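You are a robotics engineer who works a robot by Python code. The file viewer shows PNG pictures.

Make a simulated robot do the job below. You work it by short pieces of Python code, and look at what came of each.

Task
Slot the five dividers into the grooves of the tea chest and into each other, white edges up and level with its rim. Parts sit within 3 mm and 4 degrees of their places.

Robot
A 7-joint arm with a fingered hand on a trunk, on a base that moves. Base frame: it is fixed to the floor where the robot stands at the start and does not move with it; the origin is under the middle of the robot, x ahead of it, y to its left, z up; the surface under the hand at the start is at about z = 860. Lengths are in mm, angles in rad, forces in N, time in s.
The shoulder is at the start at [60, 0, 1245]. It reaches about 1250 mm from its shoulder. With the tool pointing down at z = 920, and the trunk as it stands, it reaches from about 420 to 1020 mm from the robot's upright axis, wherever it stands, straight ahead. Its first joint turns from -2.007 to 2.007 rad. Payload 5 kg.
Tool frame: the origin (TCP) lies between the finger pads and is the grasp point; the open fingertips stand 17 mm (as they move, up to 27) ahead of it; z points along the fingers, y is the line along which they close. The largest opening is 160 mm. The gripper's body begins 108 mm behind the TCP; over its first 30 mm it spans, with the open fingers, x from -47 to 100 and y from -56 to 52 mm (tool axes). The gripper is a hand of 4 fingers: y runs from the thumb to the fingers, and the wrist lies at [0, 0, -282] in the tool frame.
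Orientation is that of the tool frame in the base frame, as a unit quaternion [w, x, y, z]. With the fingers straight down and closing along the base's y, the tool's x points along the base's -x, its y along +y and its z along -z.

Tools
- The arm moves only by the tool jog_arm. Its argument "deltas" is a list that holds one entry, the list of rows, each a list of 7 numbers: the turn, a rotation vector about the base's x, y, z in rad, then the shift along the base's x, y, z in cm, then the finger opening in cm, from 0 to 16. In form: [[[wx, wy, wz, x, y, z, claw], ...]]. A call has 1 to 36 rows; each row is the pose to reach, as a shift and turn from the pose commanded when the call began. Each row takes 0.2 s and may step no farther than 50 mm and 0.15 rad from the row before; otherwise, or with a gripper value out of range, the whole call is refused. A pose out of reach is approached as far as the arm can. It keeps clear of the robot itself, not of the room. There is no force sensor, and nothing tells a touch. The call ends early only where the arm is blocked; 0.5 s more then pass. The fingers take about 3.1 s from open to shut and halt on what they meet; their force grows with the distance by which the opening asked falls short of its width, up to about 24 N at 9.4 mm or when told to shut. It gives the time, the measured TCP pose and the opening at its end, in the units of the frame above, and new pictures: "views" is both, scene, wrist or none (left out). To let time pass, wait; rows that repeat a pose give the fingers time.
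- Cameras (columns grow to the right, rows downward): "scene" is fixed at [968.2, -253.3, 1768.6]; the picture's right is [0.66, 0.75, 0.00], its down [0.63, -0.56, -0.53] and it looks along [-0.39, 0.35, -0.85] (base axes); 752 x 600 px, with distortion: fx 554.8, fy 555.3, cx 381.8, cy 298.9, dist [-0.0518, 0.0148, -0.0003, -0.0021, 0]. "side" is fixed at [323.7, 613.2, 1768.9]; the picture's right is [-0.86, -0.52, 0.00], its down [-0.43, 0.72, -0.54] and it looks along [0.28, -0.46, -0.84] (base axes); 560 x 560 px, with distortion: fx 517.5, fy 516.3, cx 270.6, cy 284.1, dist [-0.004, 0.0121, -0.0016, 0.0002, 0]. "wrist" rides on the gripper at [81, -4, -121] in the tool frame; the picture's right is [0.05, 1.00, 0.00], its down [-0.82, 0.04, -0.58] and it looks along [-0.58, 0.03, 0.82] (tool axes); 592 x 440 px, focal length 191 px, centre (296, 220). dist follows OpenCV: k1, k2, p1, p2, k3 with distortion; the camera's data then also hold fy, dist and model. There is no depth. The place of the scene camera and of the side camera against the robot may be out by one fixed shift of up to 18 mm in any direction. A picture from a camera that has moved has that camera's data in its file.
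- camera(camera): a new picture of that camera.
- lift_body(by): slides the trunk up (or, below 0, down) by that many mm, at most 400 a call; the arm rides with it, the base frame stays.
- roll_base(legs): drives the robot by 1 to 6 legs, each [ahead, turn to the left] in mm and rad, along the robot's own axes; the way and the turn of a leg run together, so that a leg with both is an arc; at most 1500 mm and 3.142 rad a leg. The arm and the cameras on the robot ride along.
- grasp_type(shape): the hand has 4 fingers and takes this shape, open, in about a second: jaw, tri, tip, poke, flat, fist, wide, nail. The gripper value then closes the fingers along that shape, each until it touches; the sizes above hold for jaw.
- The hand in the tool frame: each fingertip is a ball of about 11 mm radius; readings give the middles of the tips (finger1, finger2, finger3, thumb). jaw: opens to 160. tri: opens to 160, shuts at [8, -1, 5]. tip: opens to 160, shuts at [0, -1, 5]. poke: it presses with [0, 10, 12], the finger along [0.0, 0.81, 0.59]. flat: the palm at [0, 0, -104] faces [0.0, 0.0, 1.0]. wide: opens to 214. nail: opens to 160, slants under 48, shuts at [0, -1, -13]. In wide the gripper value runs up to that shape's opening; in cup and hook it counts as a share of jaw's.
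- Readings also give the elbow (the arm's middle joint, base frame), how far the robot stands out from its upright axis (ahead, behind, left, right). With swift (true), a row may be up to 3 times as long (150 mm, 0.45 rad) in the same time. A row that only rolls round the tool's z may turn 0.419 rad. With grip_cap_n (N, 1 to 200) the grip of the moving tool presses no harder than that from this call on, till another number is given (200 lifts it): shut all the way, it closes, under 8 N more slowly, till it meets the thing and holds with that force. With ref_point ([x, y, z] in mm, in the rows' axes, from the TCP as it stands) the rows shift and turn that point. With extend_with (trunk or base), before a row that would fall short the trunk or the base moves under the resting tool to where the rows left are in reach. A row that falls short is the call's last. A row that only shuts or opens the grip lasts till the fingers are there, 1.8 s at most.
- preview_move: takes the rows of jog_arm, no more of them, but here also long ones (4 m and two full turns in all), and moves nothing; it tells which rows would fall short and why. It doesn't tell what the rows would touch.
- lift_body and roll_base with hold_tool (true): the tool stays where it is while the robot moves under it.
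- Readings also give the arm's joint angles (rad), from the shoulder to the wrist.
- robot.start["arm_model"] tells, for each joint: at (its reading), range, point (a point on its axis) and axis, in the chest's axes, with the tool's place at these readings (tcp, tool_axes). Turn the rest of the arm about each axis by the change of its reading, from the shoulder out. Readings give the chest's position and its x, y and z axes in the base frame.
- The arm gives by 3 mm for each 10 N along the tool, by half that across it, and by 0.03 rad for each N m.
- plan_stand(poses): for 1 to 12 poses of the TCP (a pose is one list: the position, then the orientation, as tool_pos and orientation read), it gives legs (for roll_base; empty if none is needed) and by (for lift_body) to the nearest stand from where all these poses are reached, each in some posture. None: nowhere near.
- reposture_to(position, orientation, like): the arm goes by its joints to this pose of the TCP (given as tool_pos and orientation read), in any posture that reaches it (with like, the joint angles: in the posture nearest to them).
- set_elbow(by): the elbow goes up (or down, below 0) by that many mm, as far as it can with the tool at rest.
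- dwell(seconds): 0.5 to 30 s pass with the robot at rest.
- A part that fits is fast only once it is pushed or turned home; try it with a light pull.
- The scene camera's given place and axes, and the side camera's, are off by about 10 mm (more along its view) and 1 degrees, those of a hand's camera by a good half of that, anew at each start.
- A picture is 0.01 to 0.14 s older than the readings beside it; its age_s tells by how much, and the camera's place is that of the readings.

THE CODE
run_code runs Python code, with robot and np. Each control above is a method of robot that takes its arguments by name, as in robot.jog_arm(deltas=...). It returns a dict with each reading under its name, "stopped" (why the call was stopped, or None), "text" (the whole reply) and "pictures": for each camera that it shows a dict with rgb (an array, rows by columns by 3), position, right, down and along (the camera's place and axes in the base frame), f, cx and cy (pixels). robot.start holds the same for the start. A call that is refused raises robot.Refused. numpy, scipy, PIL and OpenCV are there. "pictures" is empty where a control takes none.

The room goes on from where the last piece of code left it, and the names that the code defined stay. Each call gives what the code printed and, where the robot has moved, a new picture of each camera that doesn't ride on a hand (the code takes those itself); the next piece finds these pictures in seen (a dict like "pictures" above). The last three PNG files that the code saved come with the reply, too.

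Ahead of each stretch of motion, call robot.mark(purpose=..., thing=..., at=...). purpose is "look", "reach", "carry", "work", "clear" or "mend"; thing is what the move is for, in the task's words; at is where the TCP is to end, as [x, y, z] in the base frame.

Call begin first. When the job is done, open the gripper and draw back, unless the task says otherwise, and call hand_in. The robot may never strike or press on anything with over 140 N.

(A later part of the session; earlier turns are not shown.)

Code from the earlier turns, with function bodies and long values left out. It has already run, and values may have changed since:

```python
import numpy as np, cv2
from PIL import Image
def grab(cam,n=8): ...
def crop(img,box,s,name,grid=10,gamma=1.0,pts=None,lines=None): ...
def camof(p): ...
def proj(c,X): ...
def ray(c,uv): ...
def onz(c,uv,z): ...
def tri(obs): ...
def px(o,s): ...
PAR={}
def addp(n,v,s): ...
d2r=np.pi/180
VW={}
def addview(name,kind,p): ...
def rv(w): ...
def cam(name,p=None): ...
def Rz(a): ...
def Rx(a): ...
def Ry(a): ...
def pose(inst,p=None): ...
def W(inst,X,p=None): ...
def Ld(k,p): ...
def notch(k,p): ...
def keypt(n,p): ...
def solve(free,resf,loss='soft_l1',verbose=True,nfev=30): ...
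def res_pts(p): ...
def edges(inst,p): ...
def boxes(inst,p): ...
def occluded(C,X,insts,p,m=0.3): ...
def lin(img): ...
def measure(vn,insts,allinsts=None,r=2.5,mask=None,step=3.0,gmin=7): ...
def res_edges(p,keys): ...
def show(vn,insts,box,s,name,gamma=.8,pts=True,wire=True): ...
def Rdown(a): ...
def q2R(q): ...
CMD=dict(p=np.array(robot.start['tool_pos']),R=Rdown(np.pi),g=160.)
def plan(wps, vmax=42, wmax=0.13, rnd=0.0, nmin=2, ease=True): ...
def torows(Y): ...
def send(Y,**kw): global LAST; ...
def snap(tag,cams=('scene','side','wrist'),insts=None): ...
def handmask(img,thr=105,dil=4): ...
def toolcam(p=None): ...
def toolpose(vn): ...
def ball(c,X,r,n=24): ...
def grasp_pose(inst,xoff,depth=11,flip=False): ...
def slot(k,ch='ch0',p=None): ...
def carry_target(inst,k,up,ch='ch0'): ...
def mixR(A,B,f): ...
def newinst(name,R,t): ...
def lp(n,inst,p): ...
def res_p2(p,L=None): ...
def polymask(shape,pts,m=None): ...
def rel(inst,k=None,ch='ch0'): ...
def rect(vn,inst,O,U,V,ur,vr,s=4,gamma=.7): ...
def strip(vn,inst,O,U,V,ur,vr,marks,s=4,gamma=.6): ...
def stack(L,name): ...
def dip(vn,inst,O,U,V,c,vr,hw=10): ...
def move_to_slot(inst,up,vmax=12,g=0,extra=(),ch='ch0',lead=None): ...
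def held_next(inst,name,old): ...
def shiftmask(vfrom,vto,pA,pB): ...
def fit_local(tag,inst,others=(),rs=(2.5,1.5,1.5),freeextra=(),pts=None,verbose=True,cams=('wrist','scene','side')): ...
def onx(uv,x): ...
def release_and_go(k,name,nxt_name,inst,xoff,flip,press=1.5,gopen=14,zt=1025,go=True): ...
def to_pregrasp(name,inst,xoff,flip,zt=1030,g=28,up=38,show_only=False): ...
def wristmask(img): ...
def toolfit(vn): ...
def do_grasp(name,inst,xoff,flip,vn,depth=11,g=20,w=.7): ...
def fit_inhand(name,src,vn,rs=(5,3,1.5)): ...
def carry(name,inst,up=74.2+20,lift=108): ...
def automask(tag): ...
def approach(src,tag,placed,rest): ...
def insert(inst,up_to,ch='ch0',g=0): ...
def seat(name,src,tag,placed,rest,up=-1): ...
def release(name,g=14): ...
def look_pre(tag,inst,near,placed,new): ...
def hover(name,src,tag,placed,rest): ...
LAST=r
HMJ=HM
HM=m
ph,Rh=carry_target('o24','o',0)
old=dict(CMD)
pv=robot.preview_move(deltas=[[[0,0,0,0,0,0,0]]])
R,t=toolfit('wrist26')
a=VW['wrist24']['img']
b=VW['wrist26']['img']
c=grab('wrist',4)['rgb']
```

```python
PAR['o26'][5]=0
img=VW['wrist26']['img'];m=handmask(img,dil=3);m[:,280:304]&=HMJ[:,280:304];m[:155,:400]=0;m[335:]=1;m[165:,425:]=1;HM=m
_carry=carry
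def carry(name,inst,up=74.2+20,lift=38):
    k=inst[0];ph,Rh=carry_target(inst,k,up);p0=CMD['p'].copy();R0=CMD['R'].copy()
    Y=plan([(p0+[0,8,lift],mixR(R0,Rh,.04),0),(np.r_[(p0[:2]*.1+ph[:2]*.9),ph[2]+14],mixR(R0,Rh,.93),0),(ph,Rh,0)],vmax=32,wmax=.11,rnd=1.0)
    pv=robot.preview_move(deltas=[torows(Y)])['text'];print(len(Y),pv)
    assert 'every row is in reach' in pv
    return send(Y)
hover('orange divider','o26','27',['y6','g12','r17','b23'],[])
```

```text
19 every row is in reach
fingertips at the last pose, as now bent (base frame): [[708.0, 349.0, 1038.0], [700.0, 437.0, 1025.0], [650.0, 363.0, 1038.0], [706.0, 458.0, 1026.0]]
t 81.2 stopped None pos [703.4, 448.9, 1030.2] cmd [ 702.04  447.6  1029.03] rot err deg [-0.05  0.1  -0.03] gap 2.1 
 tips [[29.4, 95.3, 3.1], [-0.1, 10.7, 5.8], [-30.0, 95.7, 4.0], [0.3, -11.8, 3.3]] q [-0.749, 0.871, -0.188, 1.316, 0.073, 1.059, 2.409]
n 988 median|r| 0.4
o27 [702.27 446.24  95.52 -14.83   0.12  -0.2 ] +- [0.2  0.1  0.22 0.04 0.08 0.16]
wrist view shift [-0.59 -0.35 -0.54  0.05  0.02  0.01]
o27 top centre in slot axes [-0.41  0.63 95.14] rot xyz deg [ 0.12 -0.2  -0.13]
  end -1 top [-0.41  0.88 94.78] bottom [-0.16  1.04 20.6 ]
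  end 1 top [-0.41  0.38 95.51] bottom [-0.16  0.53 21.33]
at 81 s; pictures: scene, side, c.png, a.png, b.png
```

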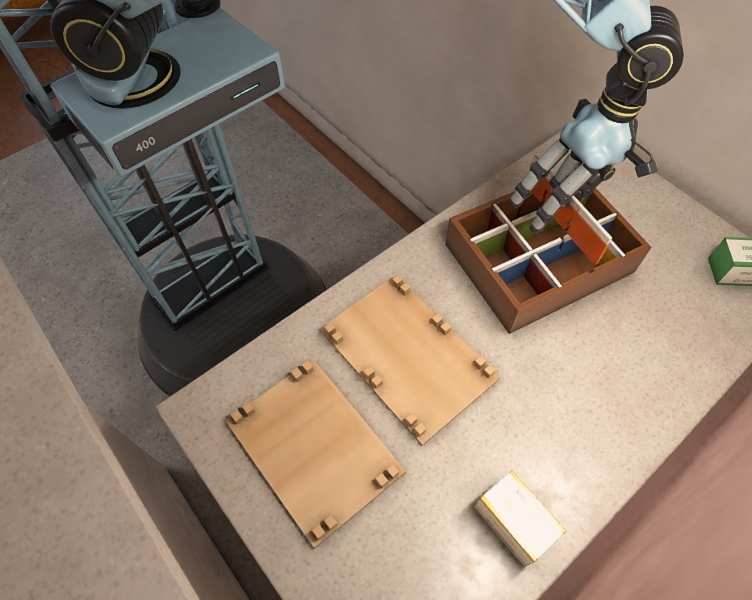

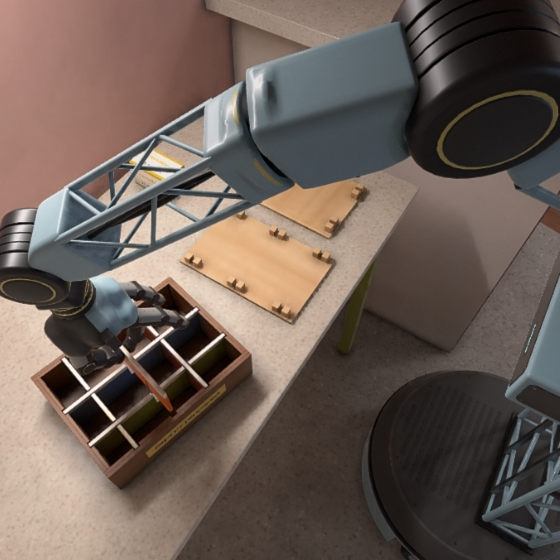

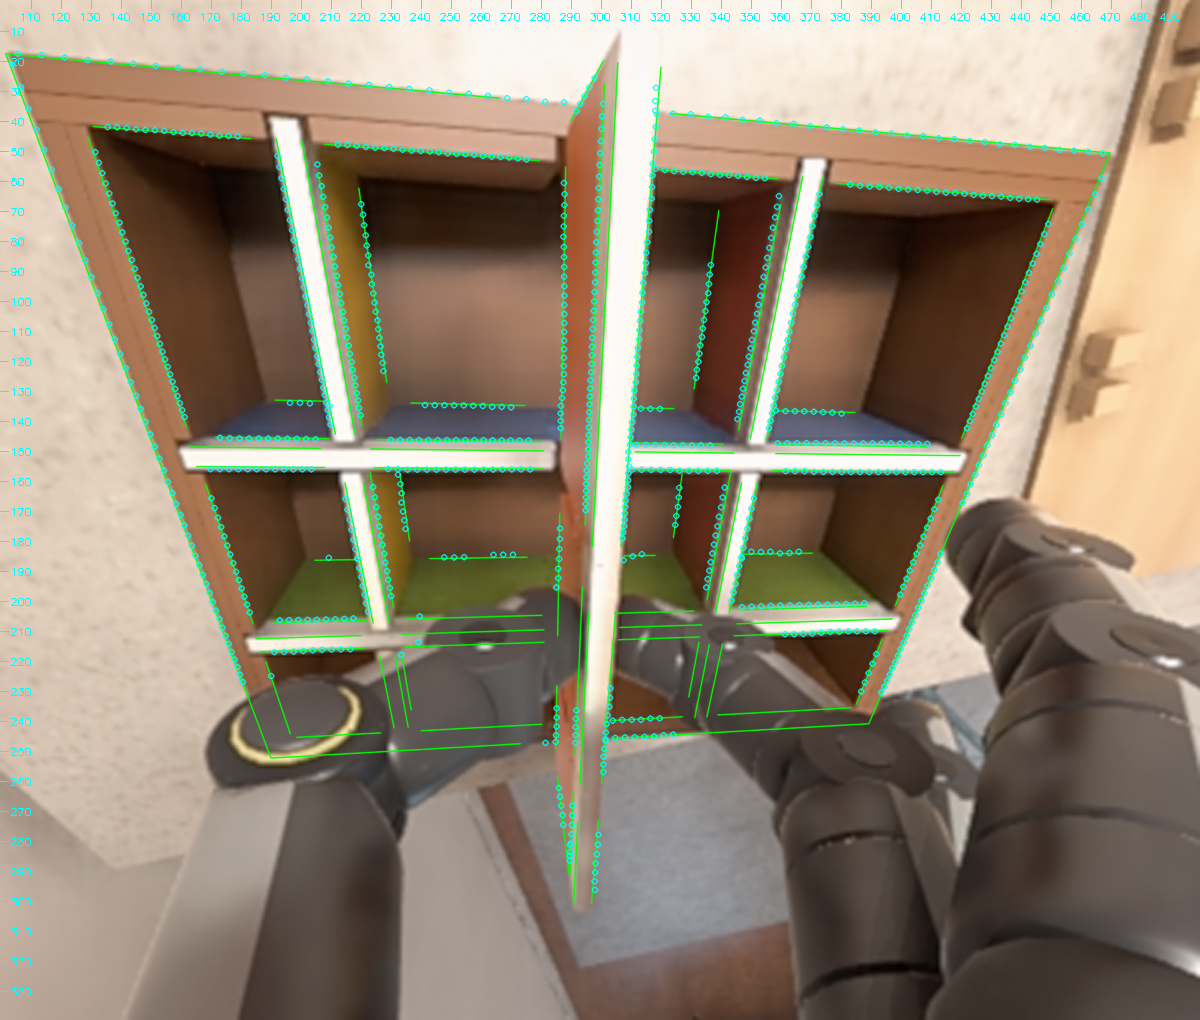

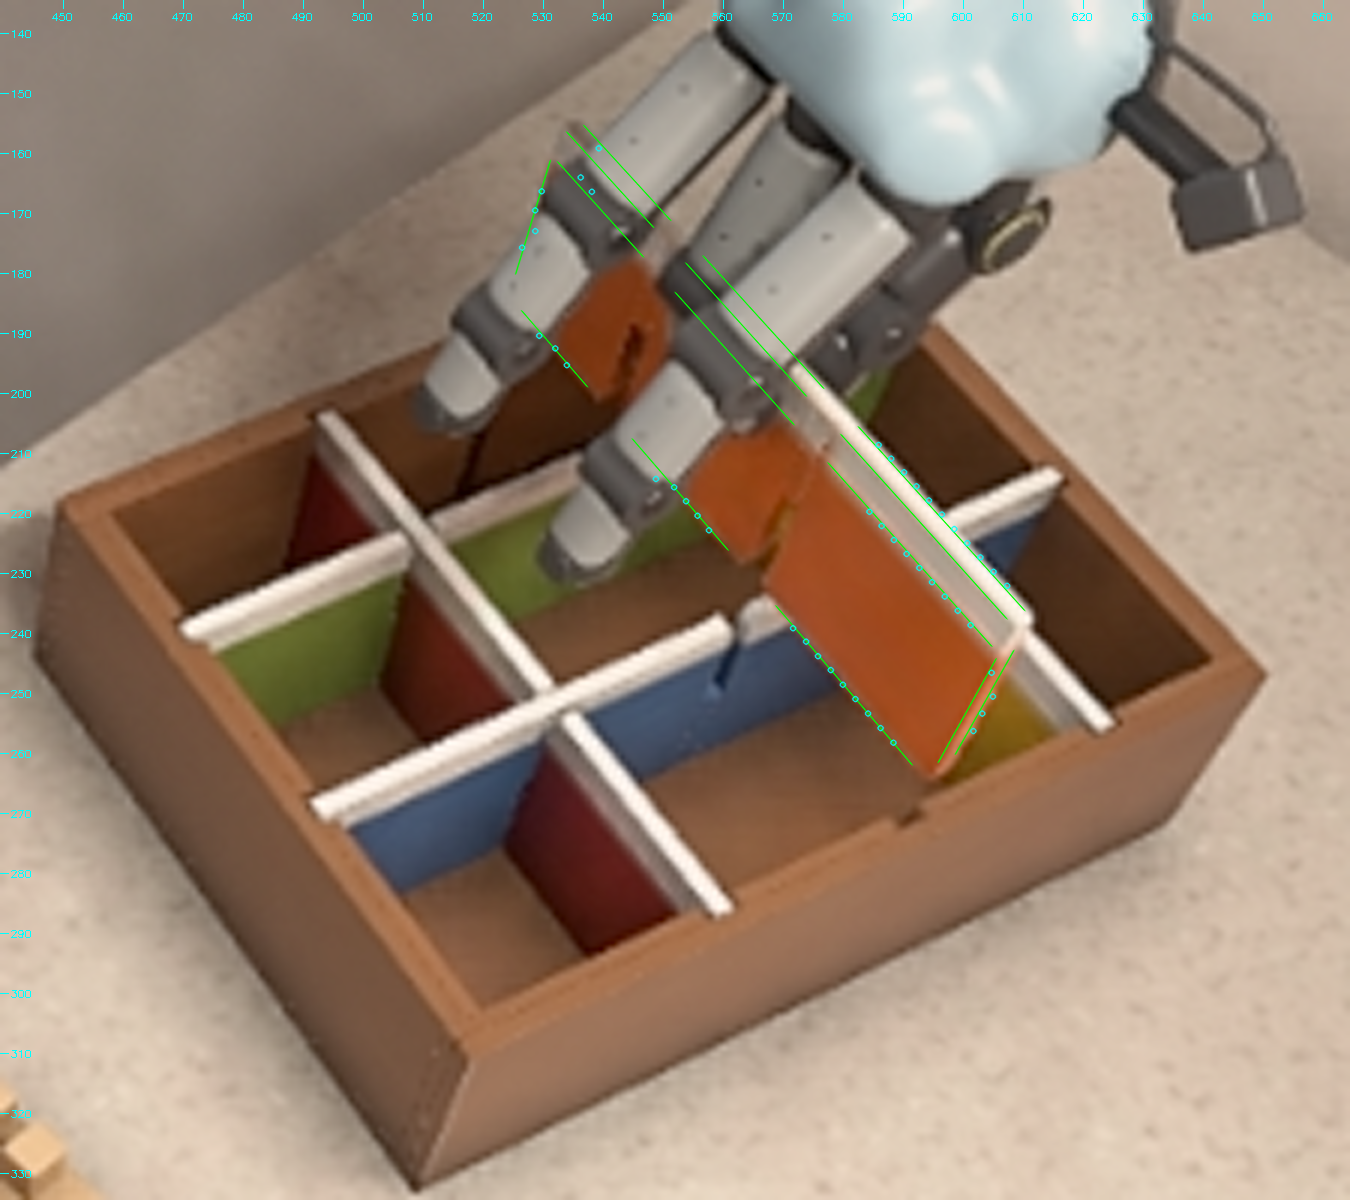

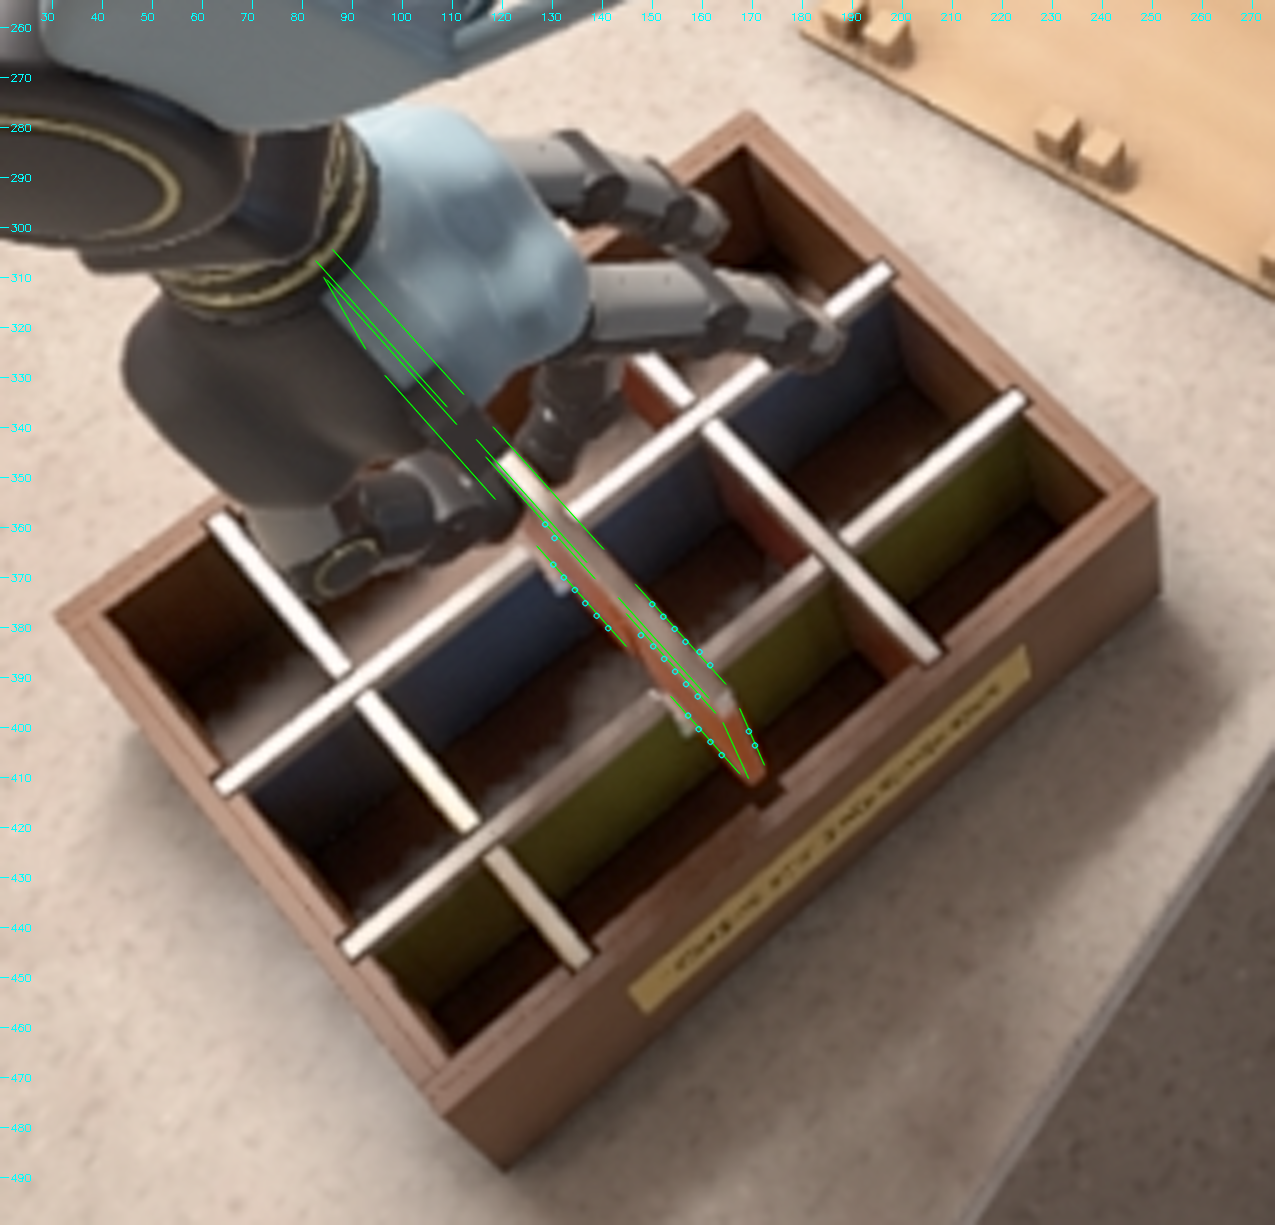

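```python
_am=automask
def automask(tag):
    _am(tag);R,t=toolfit('wrist'+tag)
    for k in('scene','side'):
        c=cam(k+tag);m=VW[k+tag]['mask'].astype(np.uint8)
        for tp in (LAST['fingertips'][0],LAST['fingertips'][2]):
            for A,B in(([tp[0],42,-110],[tp[0],tp[1]*.88,-48]),([tp[0],tp[1]*.88,-48],tp)):
                X=np.linspace(A,B,12)@R.T+t;u=proj(c,X);z=(X-c['C'])@c['R'][2]
                for ui,zi in zip(u,z): cv2.circle(m,(int(round(ui[0])),int(round(ui[1]))),int(np.ceil(14*c['fx']/zi+2)),1,-1)
        VW[k+tag]['mask']=m>0
automask('27');fit_local('27','o27',['ch0','y6','g12','r17','b23'],verbose=False);rel('o27')
approach('o27','28',['y6','g12','r17','b23'],[])
R,t=toolfit('wrist28');Rc,tc_=pose('ch0');print('tips in chest frame',(np.array(LAST['fingertips'])@R.T+t-tc_)@Rc)
```

```text
wrist view shift [-0.62 -0.39 -0.56  0.06  0.01  0.  ]
o27 top centre in slot axes [-0.27  0.65 95.19] rot xyz deg [ 0.1  -0.14 -0.14]
  end -1 top [-0.27  0.92 94.92] bottom [-0.09  1.05 20.75]
  end 1 top [-0.27  0.38 95.45] bottom [-0.09  0.51 21.28]
t 82.3 stopped None pos [703.4, 449.3, 1011.8] cmd [ 702.11  446.89 1011.04] rot err deg [ 0.01 -0.05  0.05] gap 2.1 
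 tips [[29.4, 95.3, 3.1], [-0.1, 10.7, 5.8], [-30.0, 95.7, 4.0], [0.3, -11.8, 3.3]] q [-0.747, 0.892, -0.188, 1.319, 0.079, 1.035, 2.405]
wrist view shift [ 0.57 -0.57 -0.74 -0.28 -0.12 -0.16]
o28 top centre in slot axes [ 0.25  0.66 76.36] rot xyz deg [ 0.01 -0.25 -0.12]
  end -1 top [ 0.25  0.88 75.89] bottom [0.57 0.9  1.72]
  end 1 top [ 0.25  0.44 76.82] bottom [0.57 0.45 2.65]
tips in chest frame [[ 29.83 -77.24  77.51]
 [  0.32   6.33  64.09]
 [-29.57 -77.8   76.39]
 [  0.7   28.96  63.75]]
at 82 s; pictures: scene, side, c.png, a.png, b.png
```

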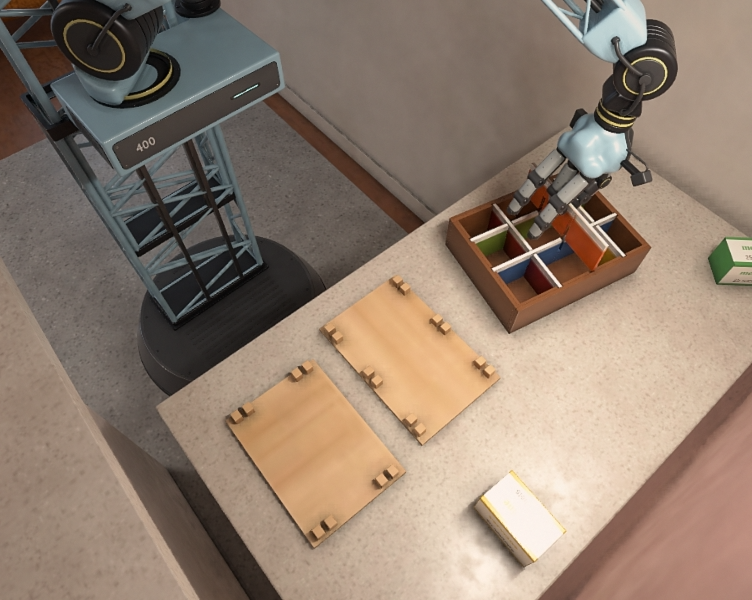

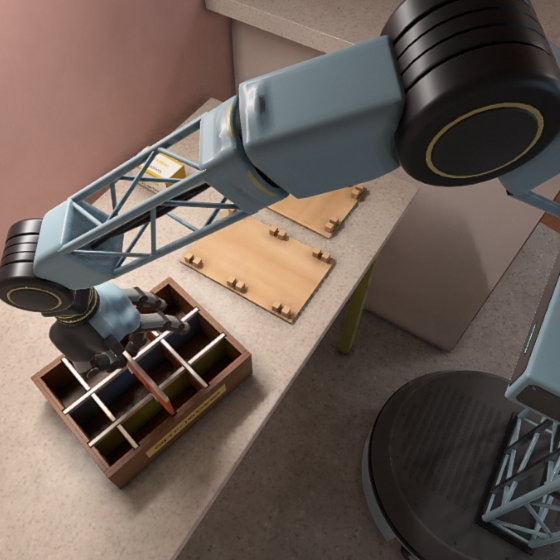

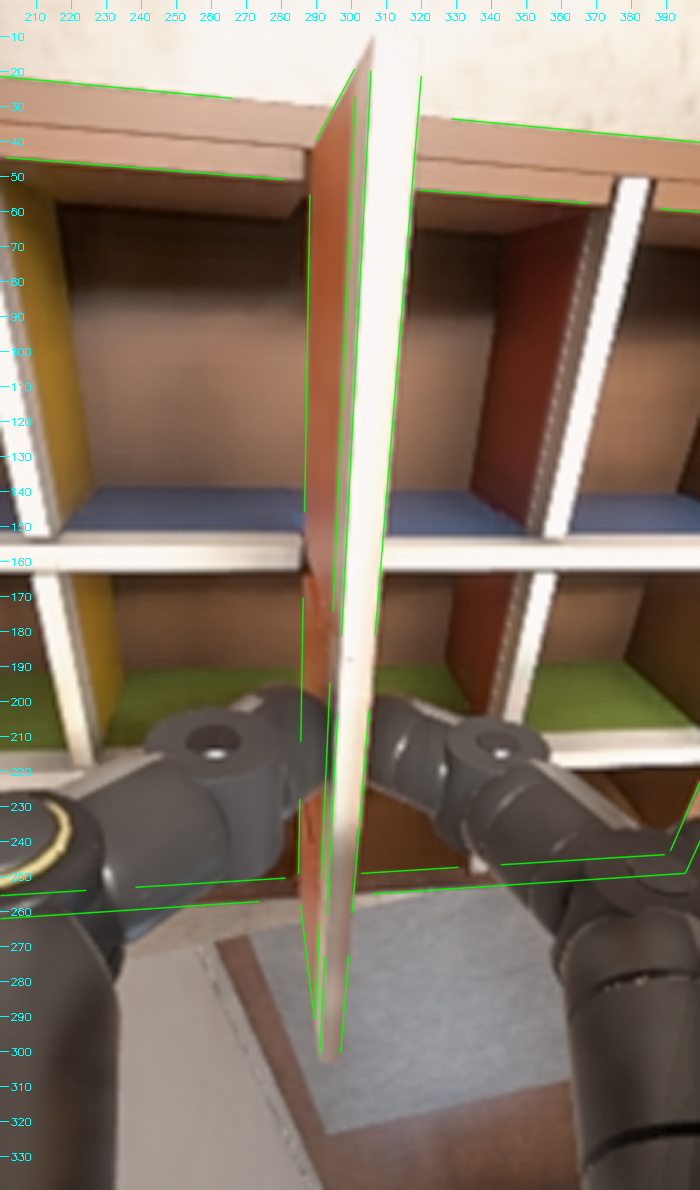

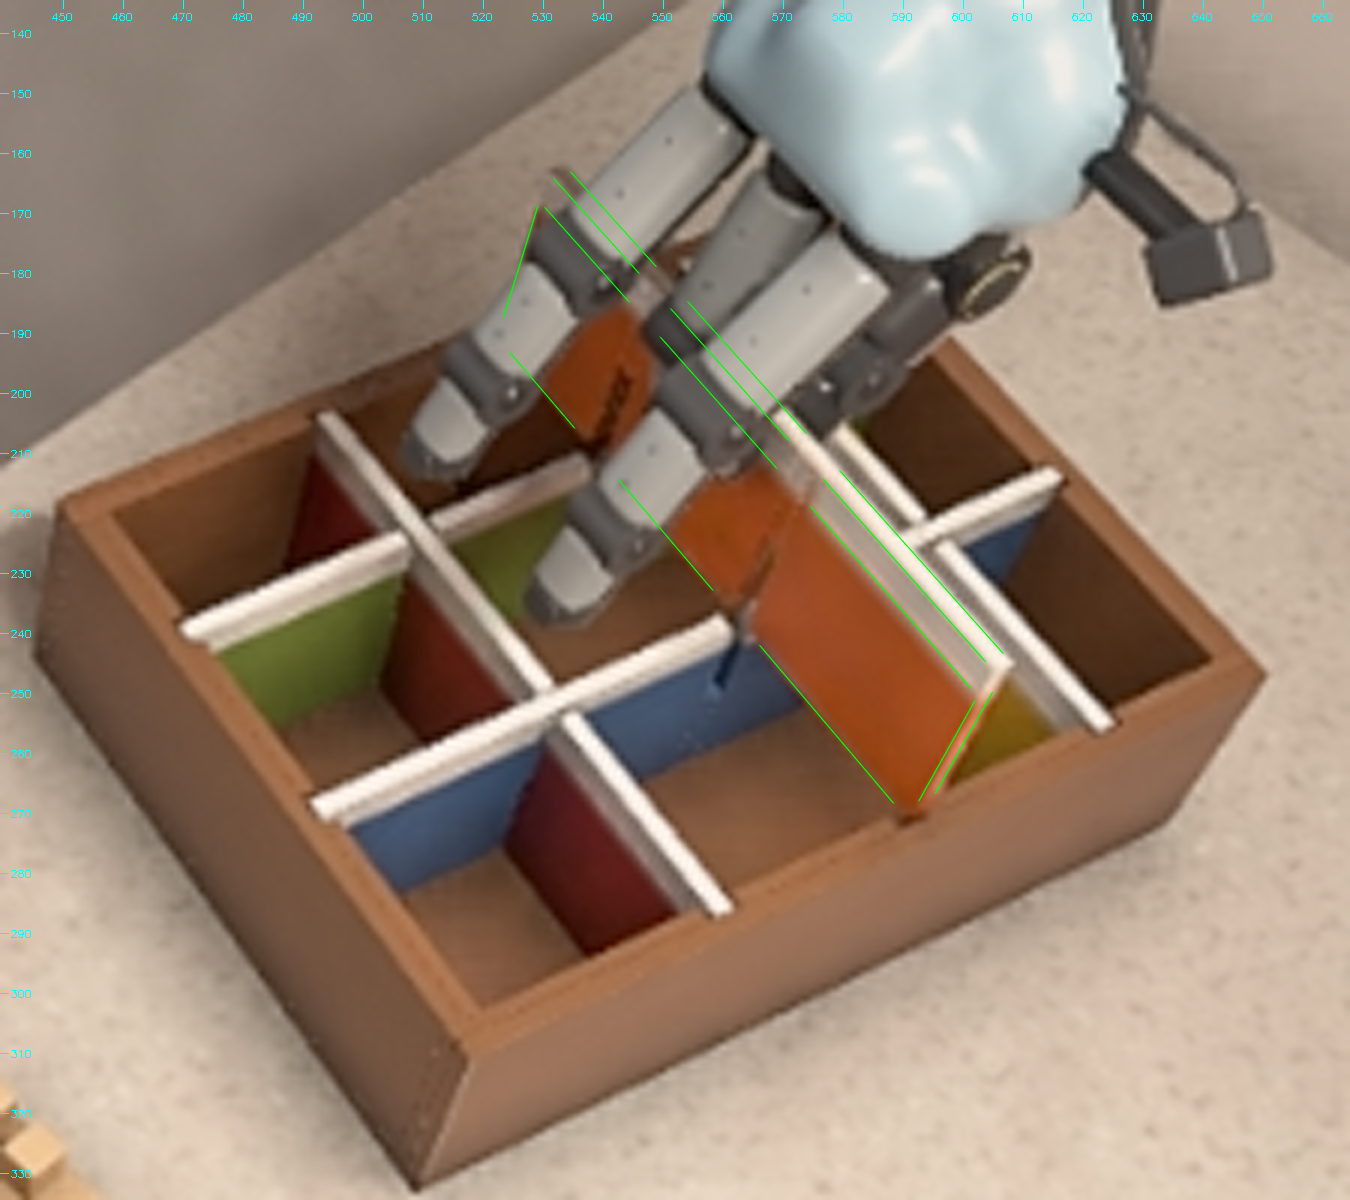

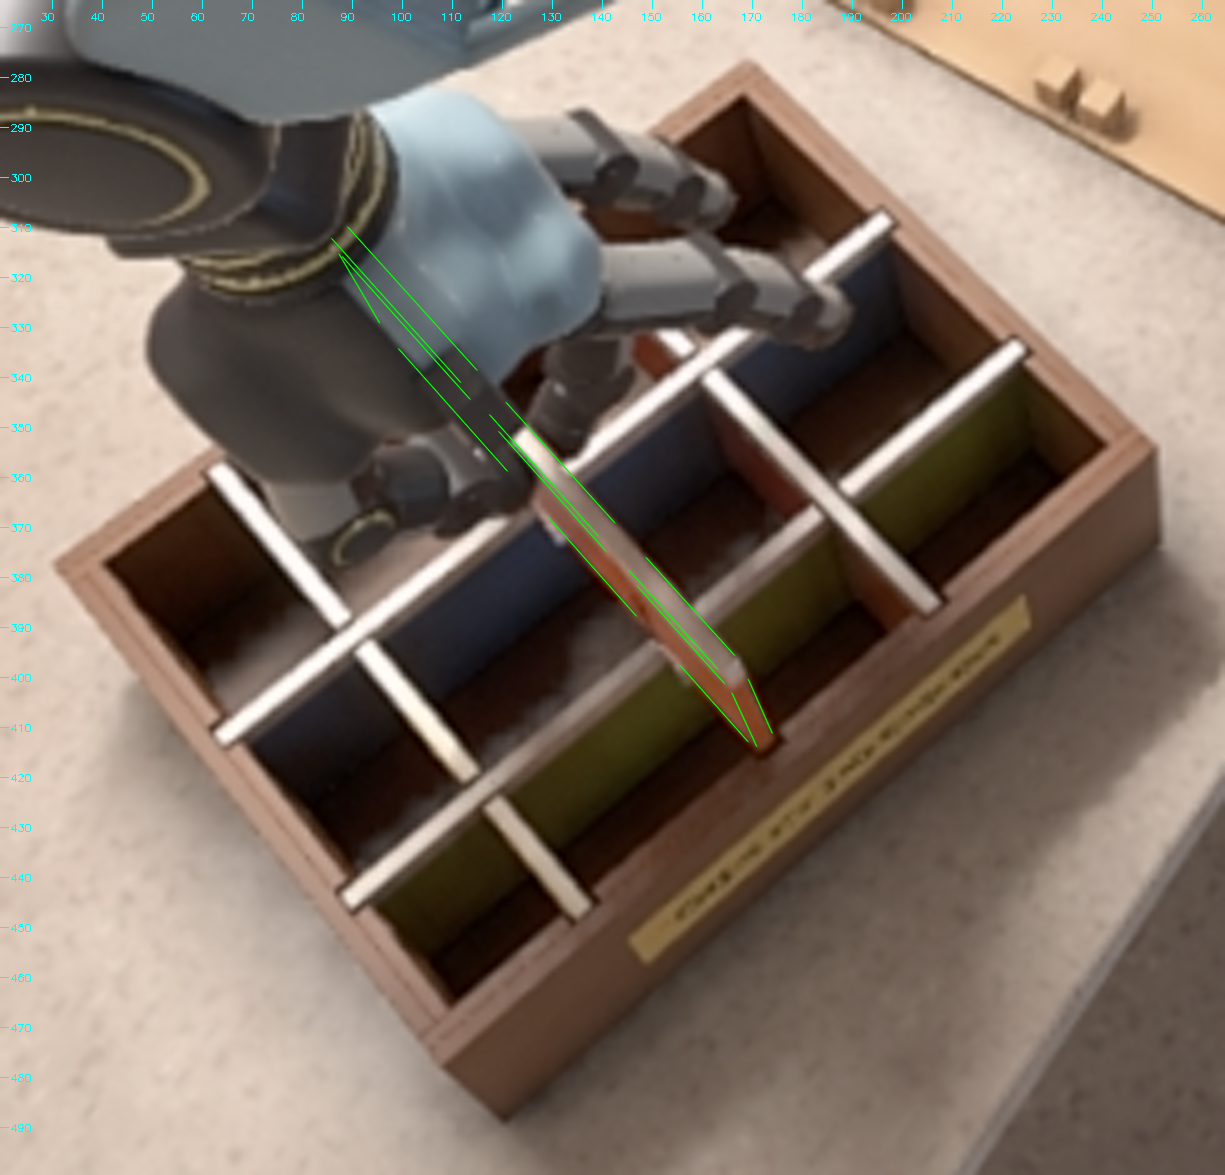

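```python
seat('orange divider','o28','29',['y6','g12','r17','b23'],[],up=10)
R,t=toolfit('wrist29');print('tips in chest frame',(np.array(LAST['fingertips'])@R.T+t-tc_)@Rc)
```

```text
t 84.9 stopped None pos [703.2, 447.2, 944.9] cmd [701.66 446.32 944.68] rot err deg [-0.04 -0.3  -0.07] gap 2.1 
 tips [[29.4, 95.3, 3.1], [-0.1, 10.7, 5.8], [-30.0, 95.7, 4.0], [0.3, -11.8, 3.3]] q [-0.745, 0.969, -0.185, 1.328, 0.091, 0.951, 2.403]
wrist view shift [1.05 0.31 0.18 0.03 0.15 0.16]
o29 top centre in slot axes [-0.01 -0.82 13.05] rot xyz deg [ 0.17  1.22 -0.29]
  end -1 top [ 0.01 -0.28 15.33] bottom [ -1.57  -0.05 -58.83]
  end 1 top [-0.04 -1.37 10.77] bottom [ -1.62  -1.15 -63.39]
tips in chest frame [[ 29.79 -79.27  10.6 ]
 [  0.14   4.34  -2.21]
 [-29.61 -79.89   9.74]
 [  0.5   26.98  -2.42]]
at 85 s; pictures: scene, side, c.png, a.png, b.png
```

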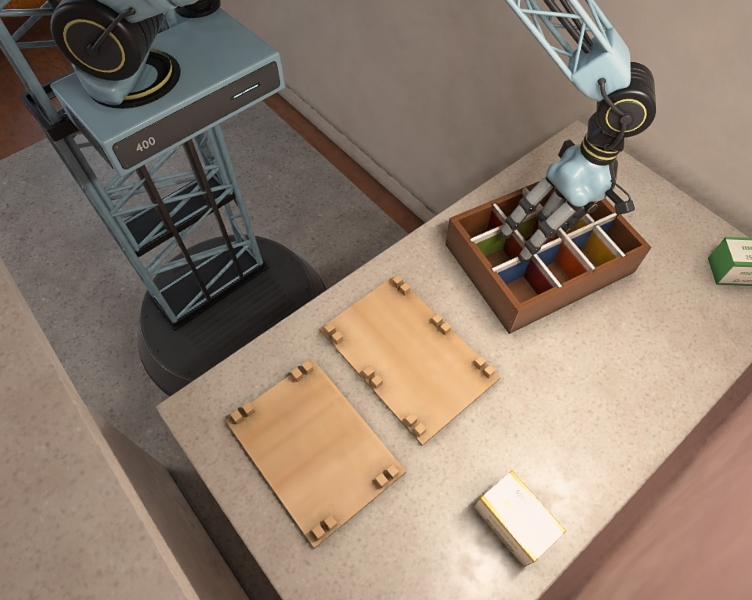

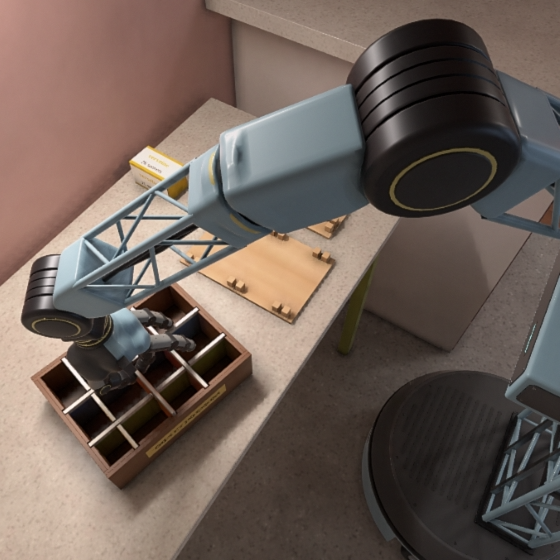

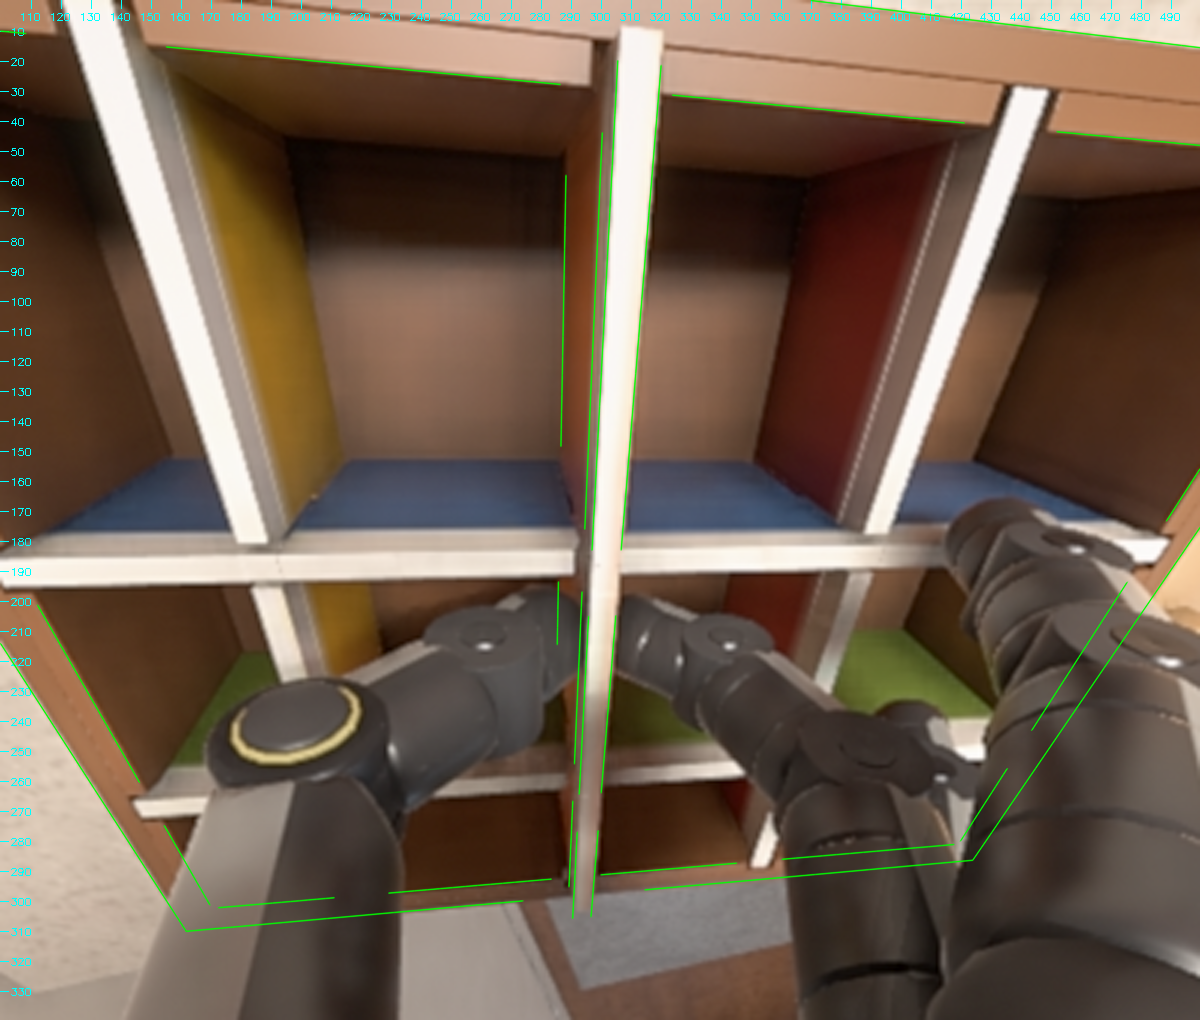

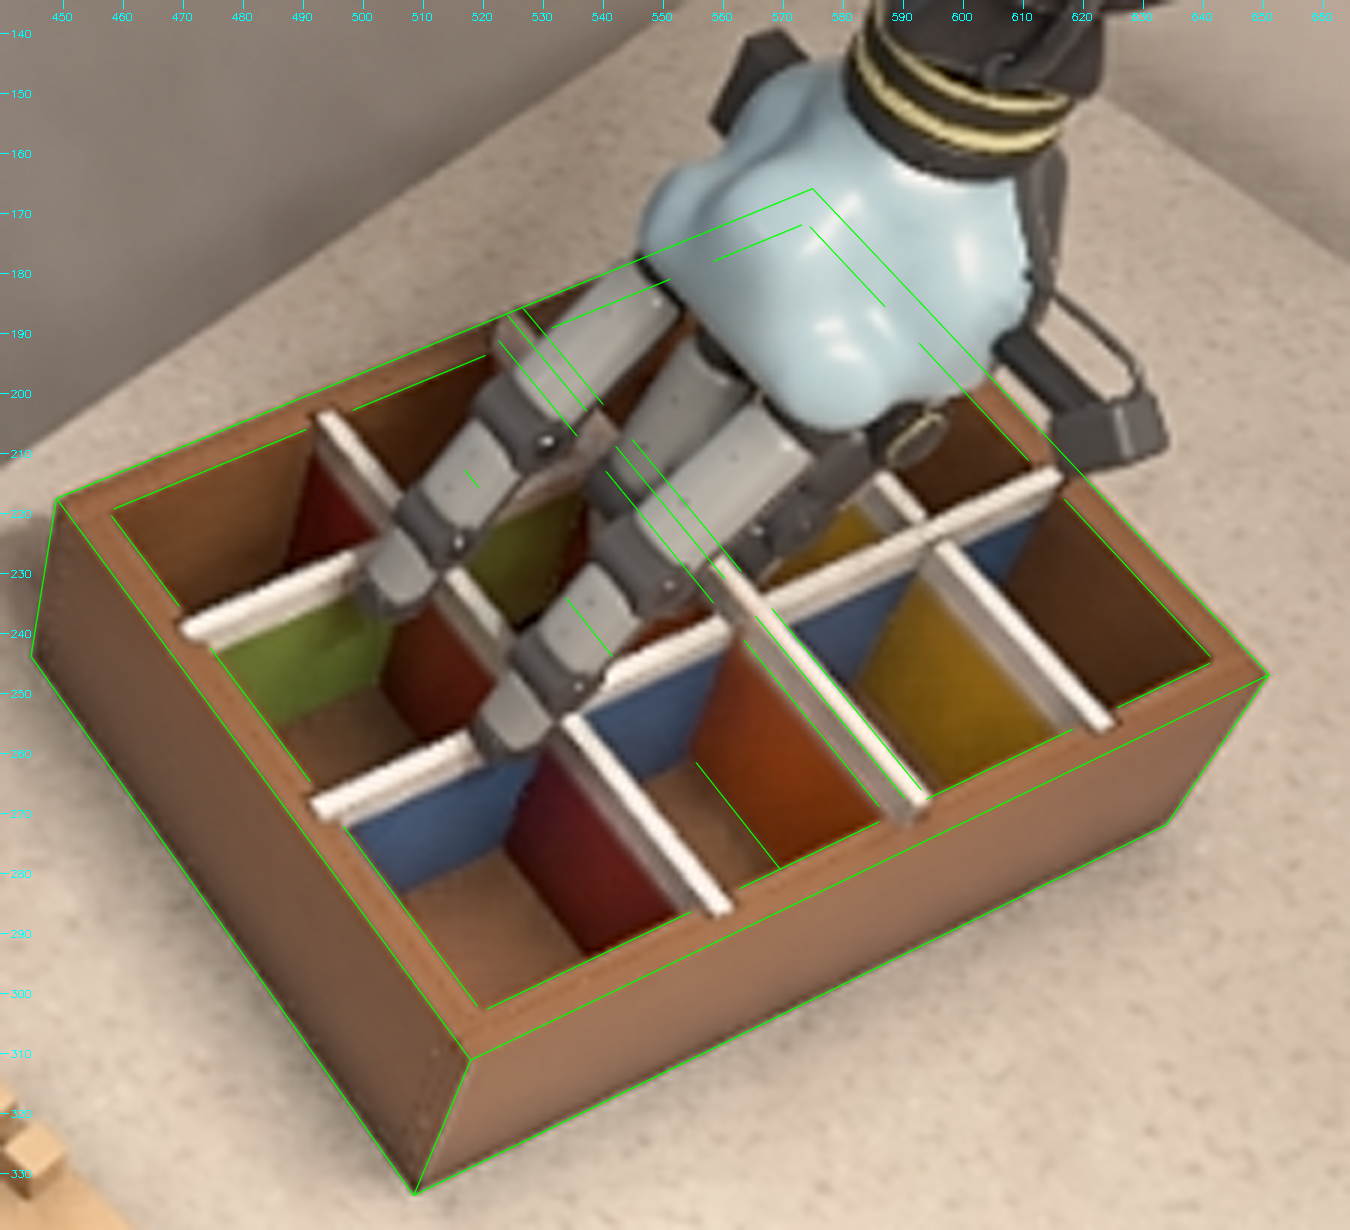

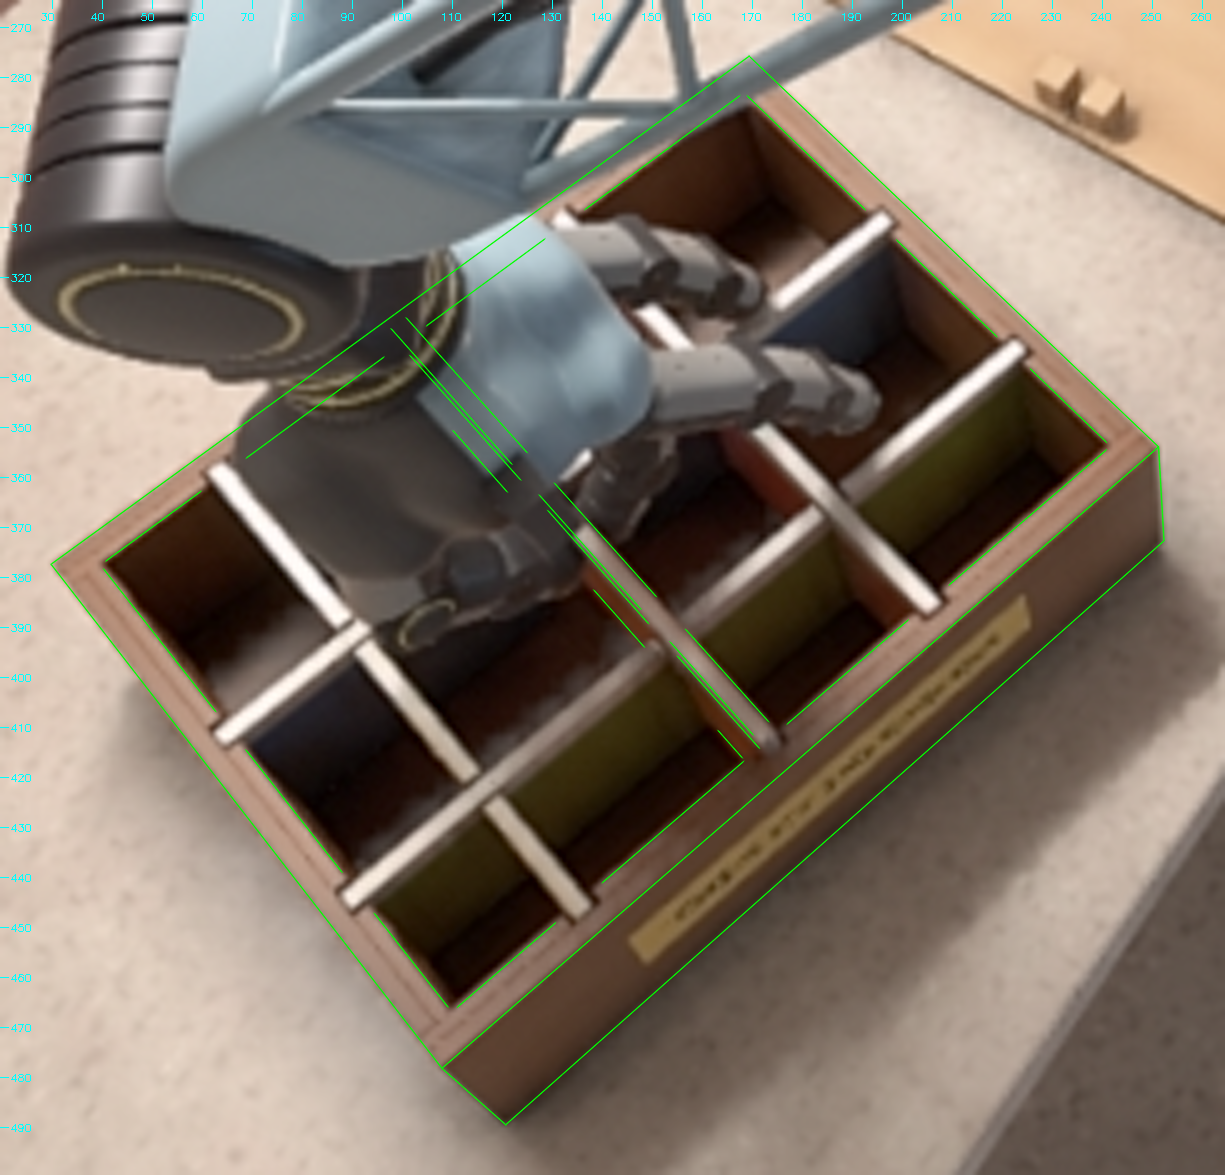

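```python
r=send(np.array([[0,0,0,0,0,0,4.0]]))
snap('30',insts=['ch0','y6','g12','r17','b23','o29'])
pv=robot.preview_move(deltas=[[[0,0,0,0,0,0,.4]]]);print(pv['text'])
R,t=toolfit('wrist30');print('tips in chest frame',(np.array(LAST['fingertips'])@R.T+t-tc_)@Rc)
crop(VW['wrist30']['img'],(100,0,540,340),3,'c.png',gamma=.8)
crop(VW['scene30']['img'],(440,135,665,340),6,'a.png',gamma=.8)
```

```text
t 85.6 stopped None pos [702.7, 447.6, 944.7] cmd [701.66 446.32 944.68] rot err deg [ 0.06 -0.42 -0.06] gap 4.4 
 tips [[29.4, 95.3, 3.1], [-0.7, 13.9, 6.4], [-30.0, 95.7, 4.0], [0.8, -13.7, 4.1]] q [-0.745, 0.969, -0.185, 1.332, 0.093, 0.948, 2.403]
every row is in reach
fingertips at the last pose, as now bent (base frame): [[708.0, 348.0, 953.0], [699.0, 433.0, 941.0], [650.0, 362.0, 954.0], [706.0, 460.0, 940.0]]
tips in chest frame [[ 28.31 -79.76  10.79]
 [ -1.94   0.57  -2.4 ]
 [-31.09 -80.38  10.02]
 [ -0.49  28.24  -3.49]]
at 86 s; pictures: scene, side, c.png, a.png
```

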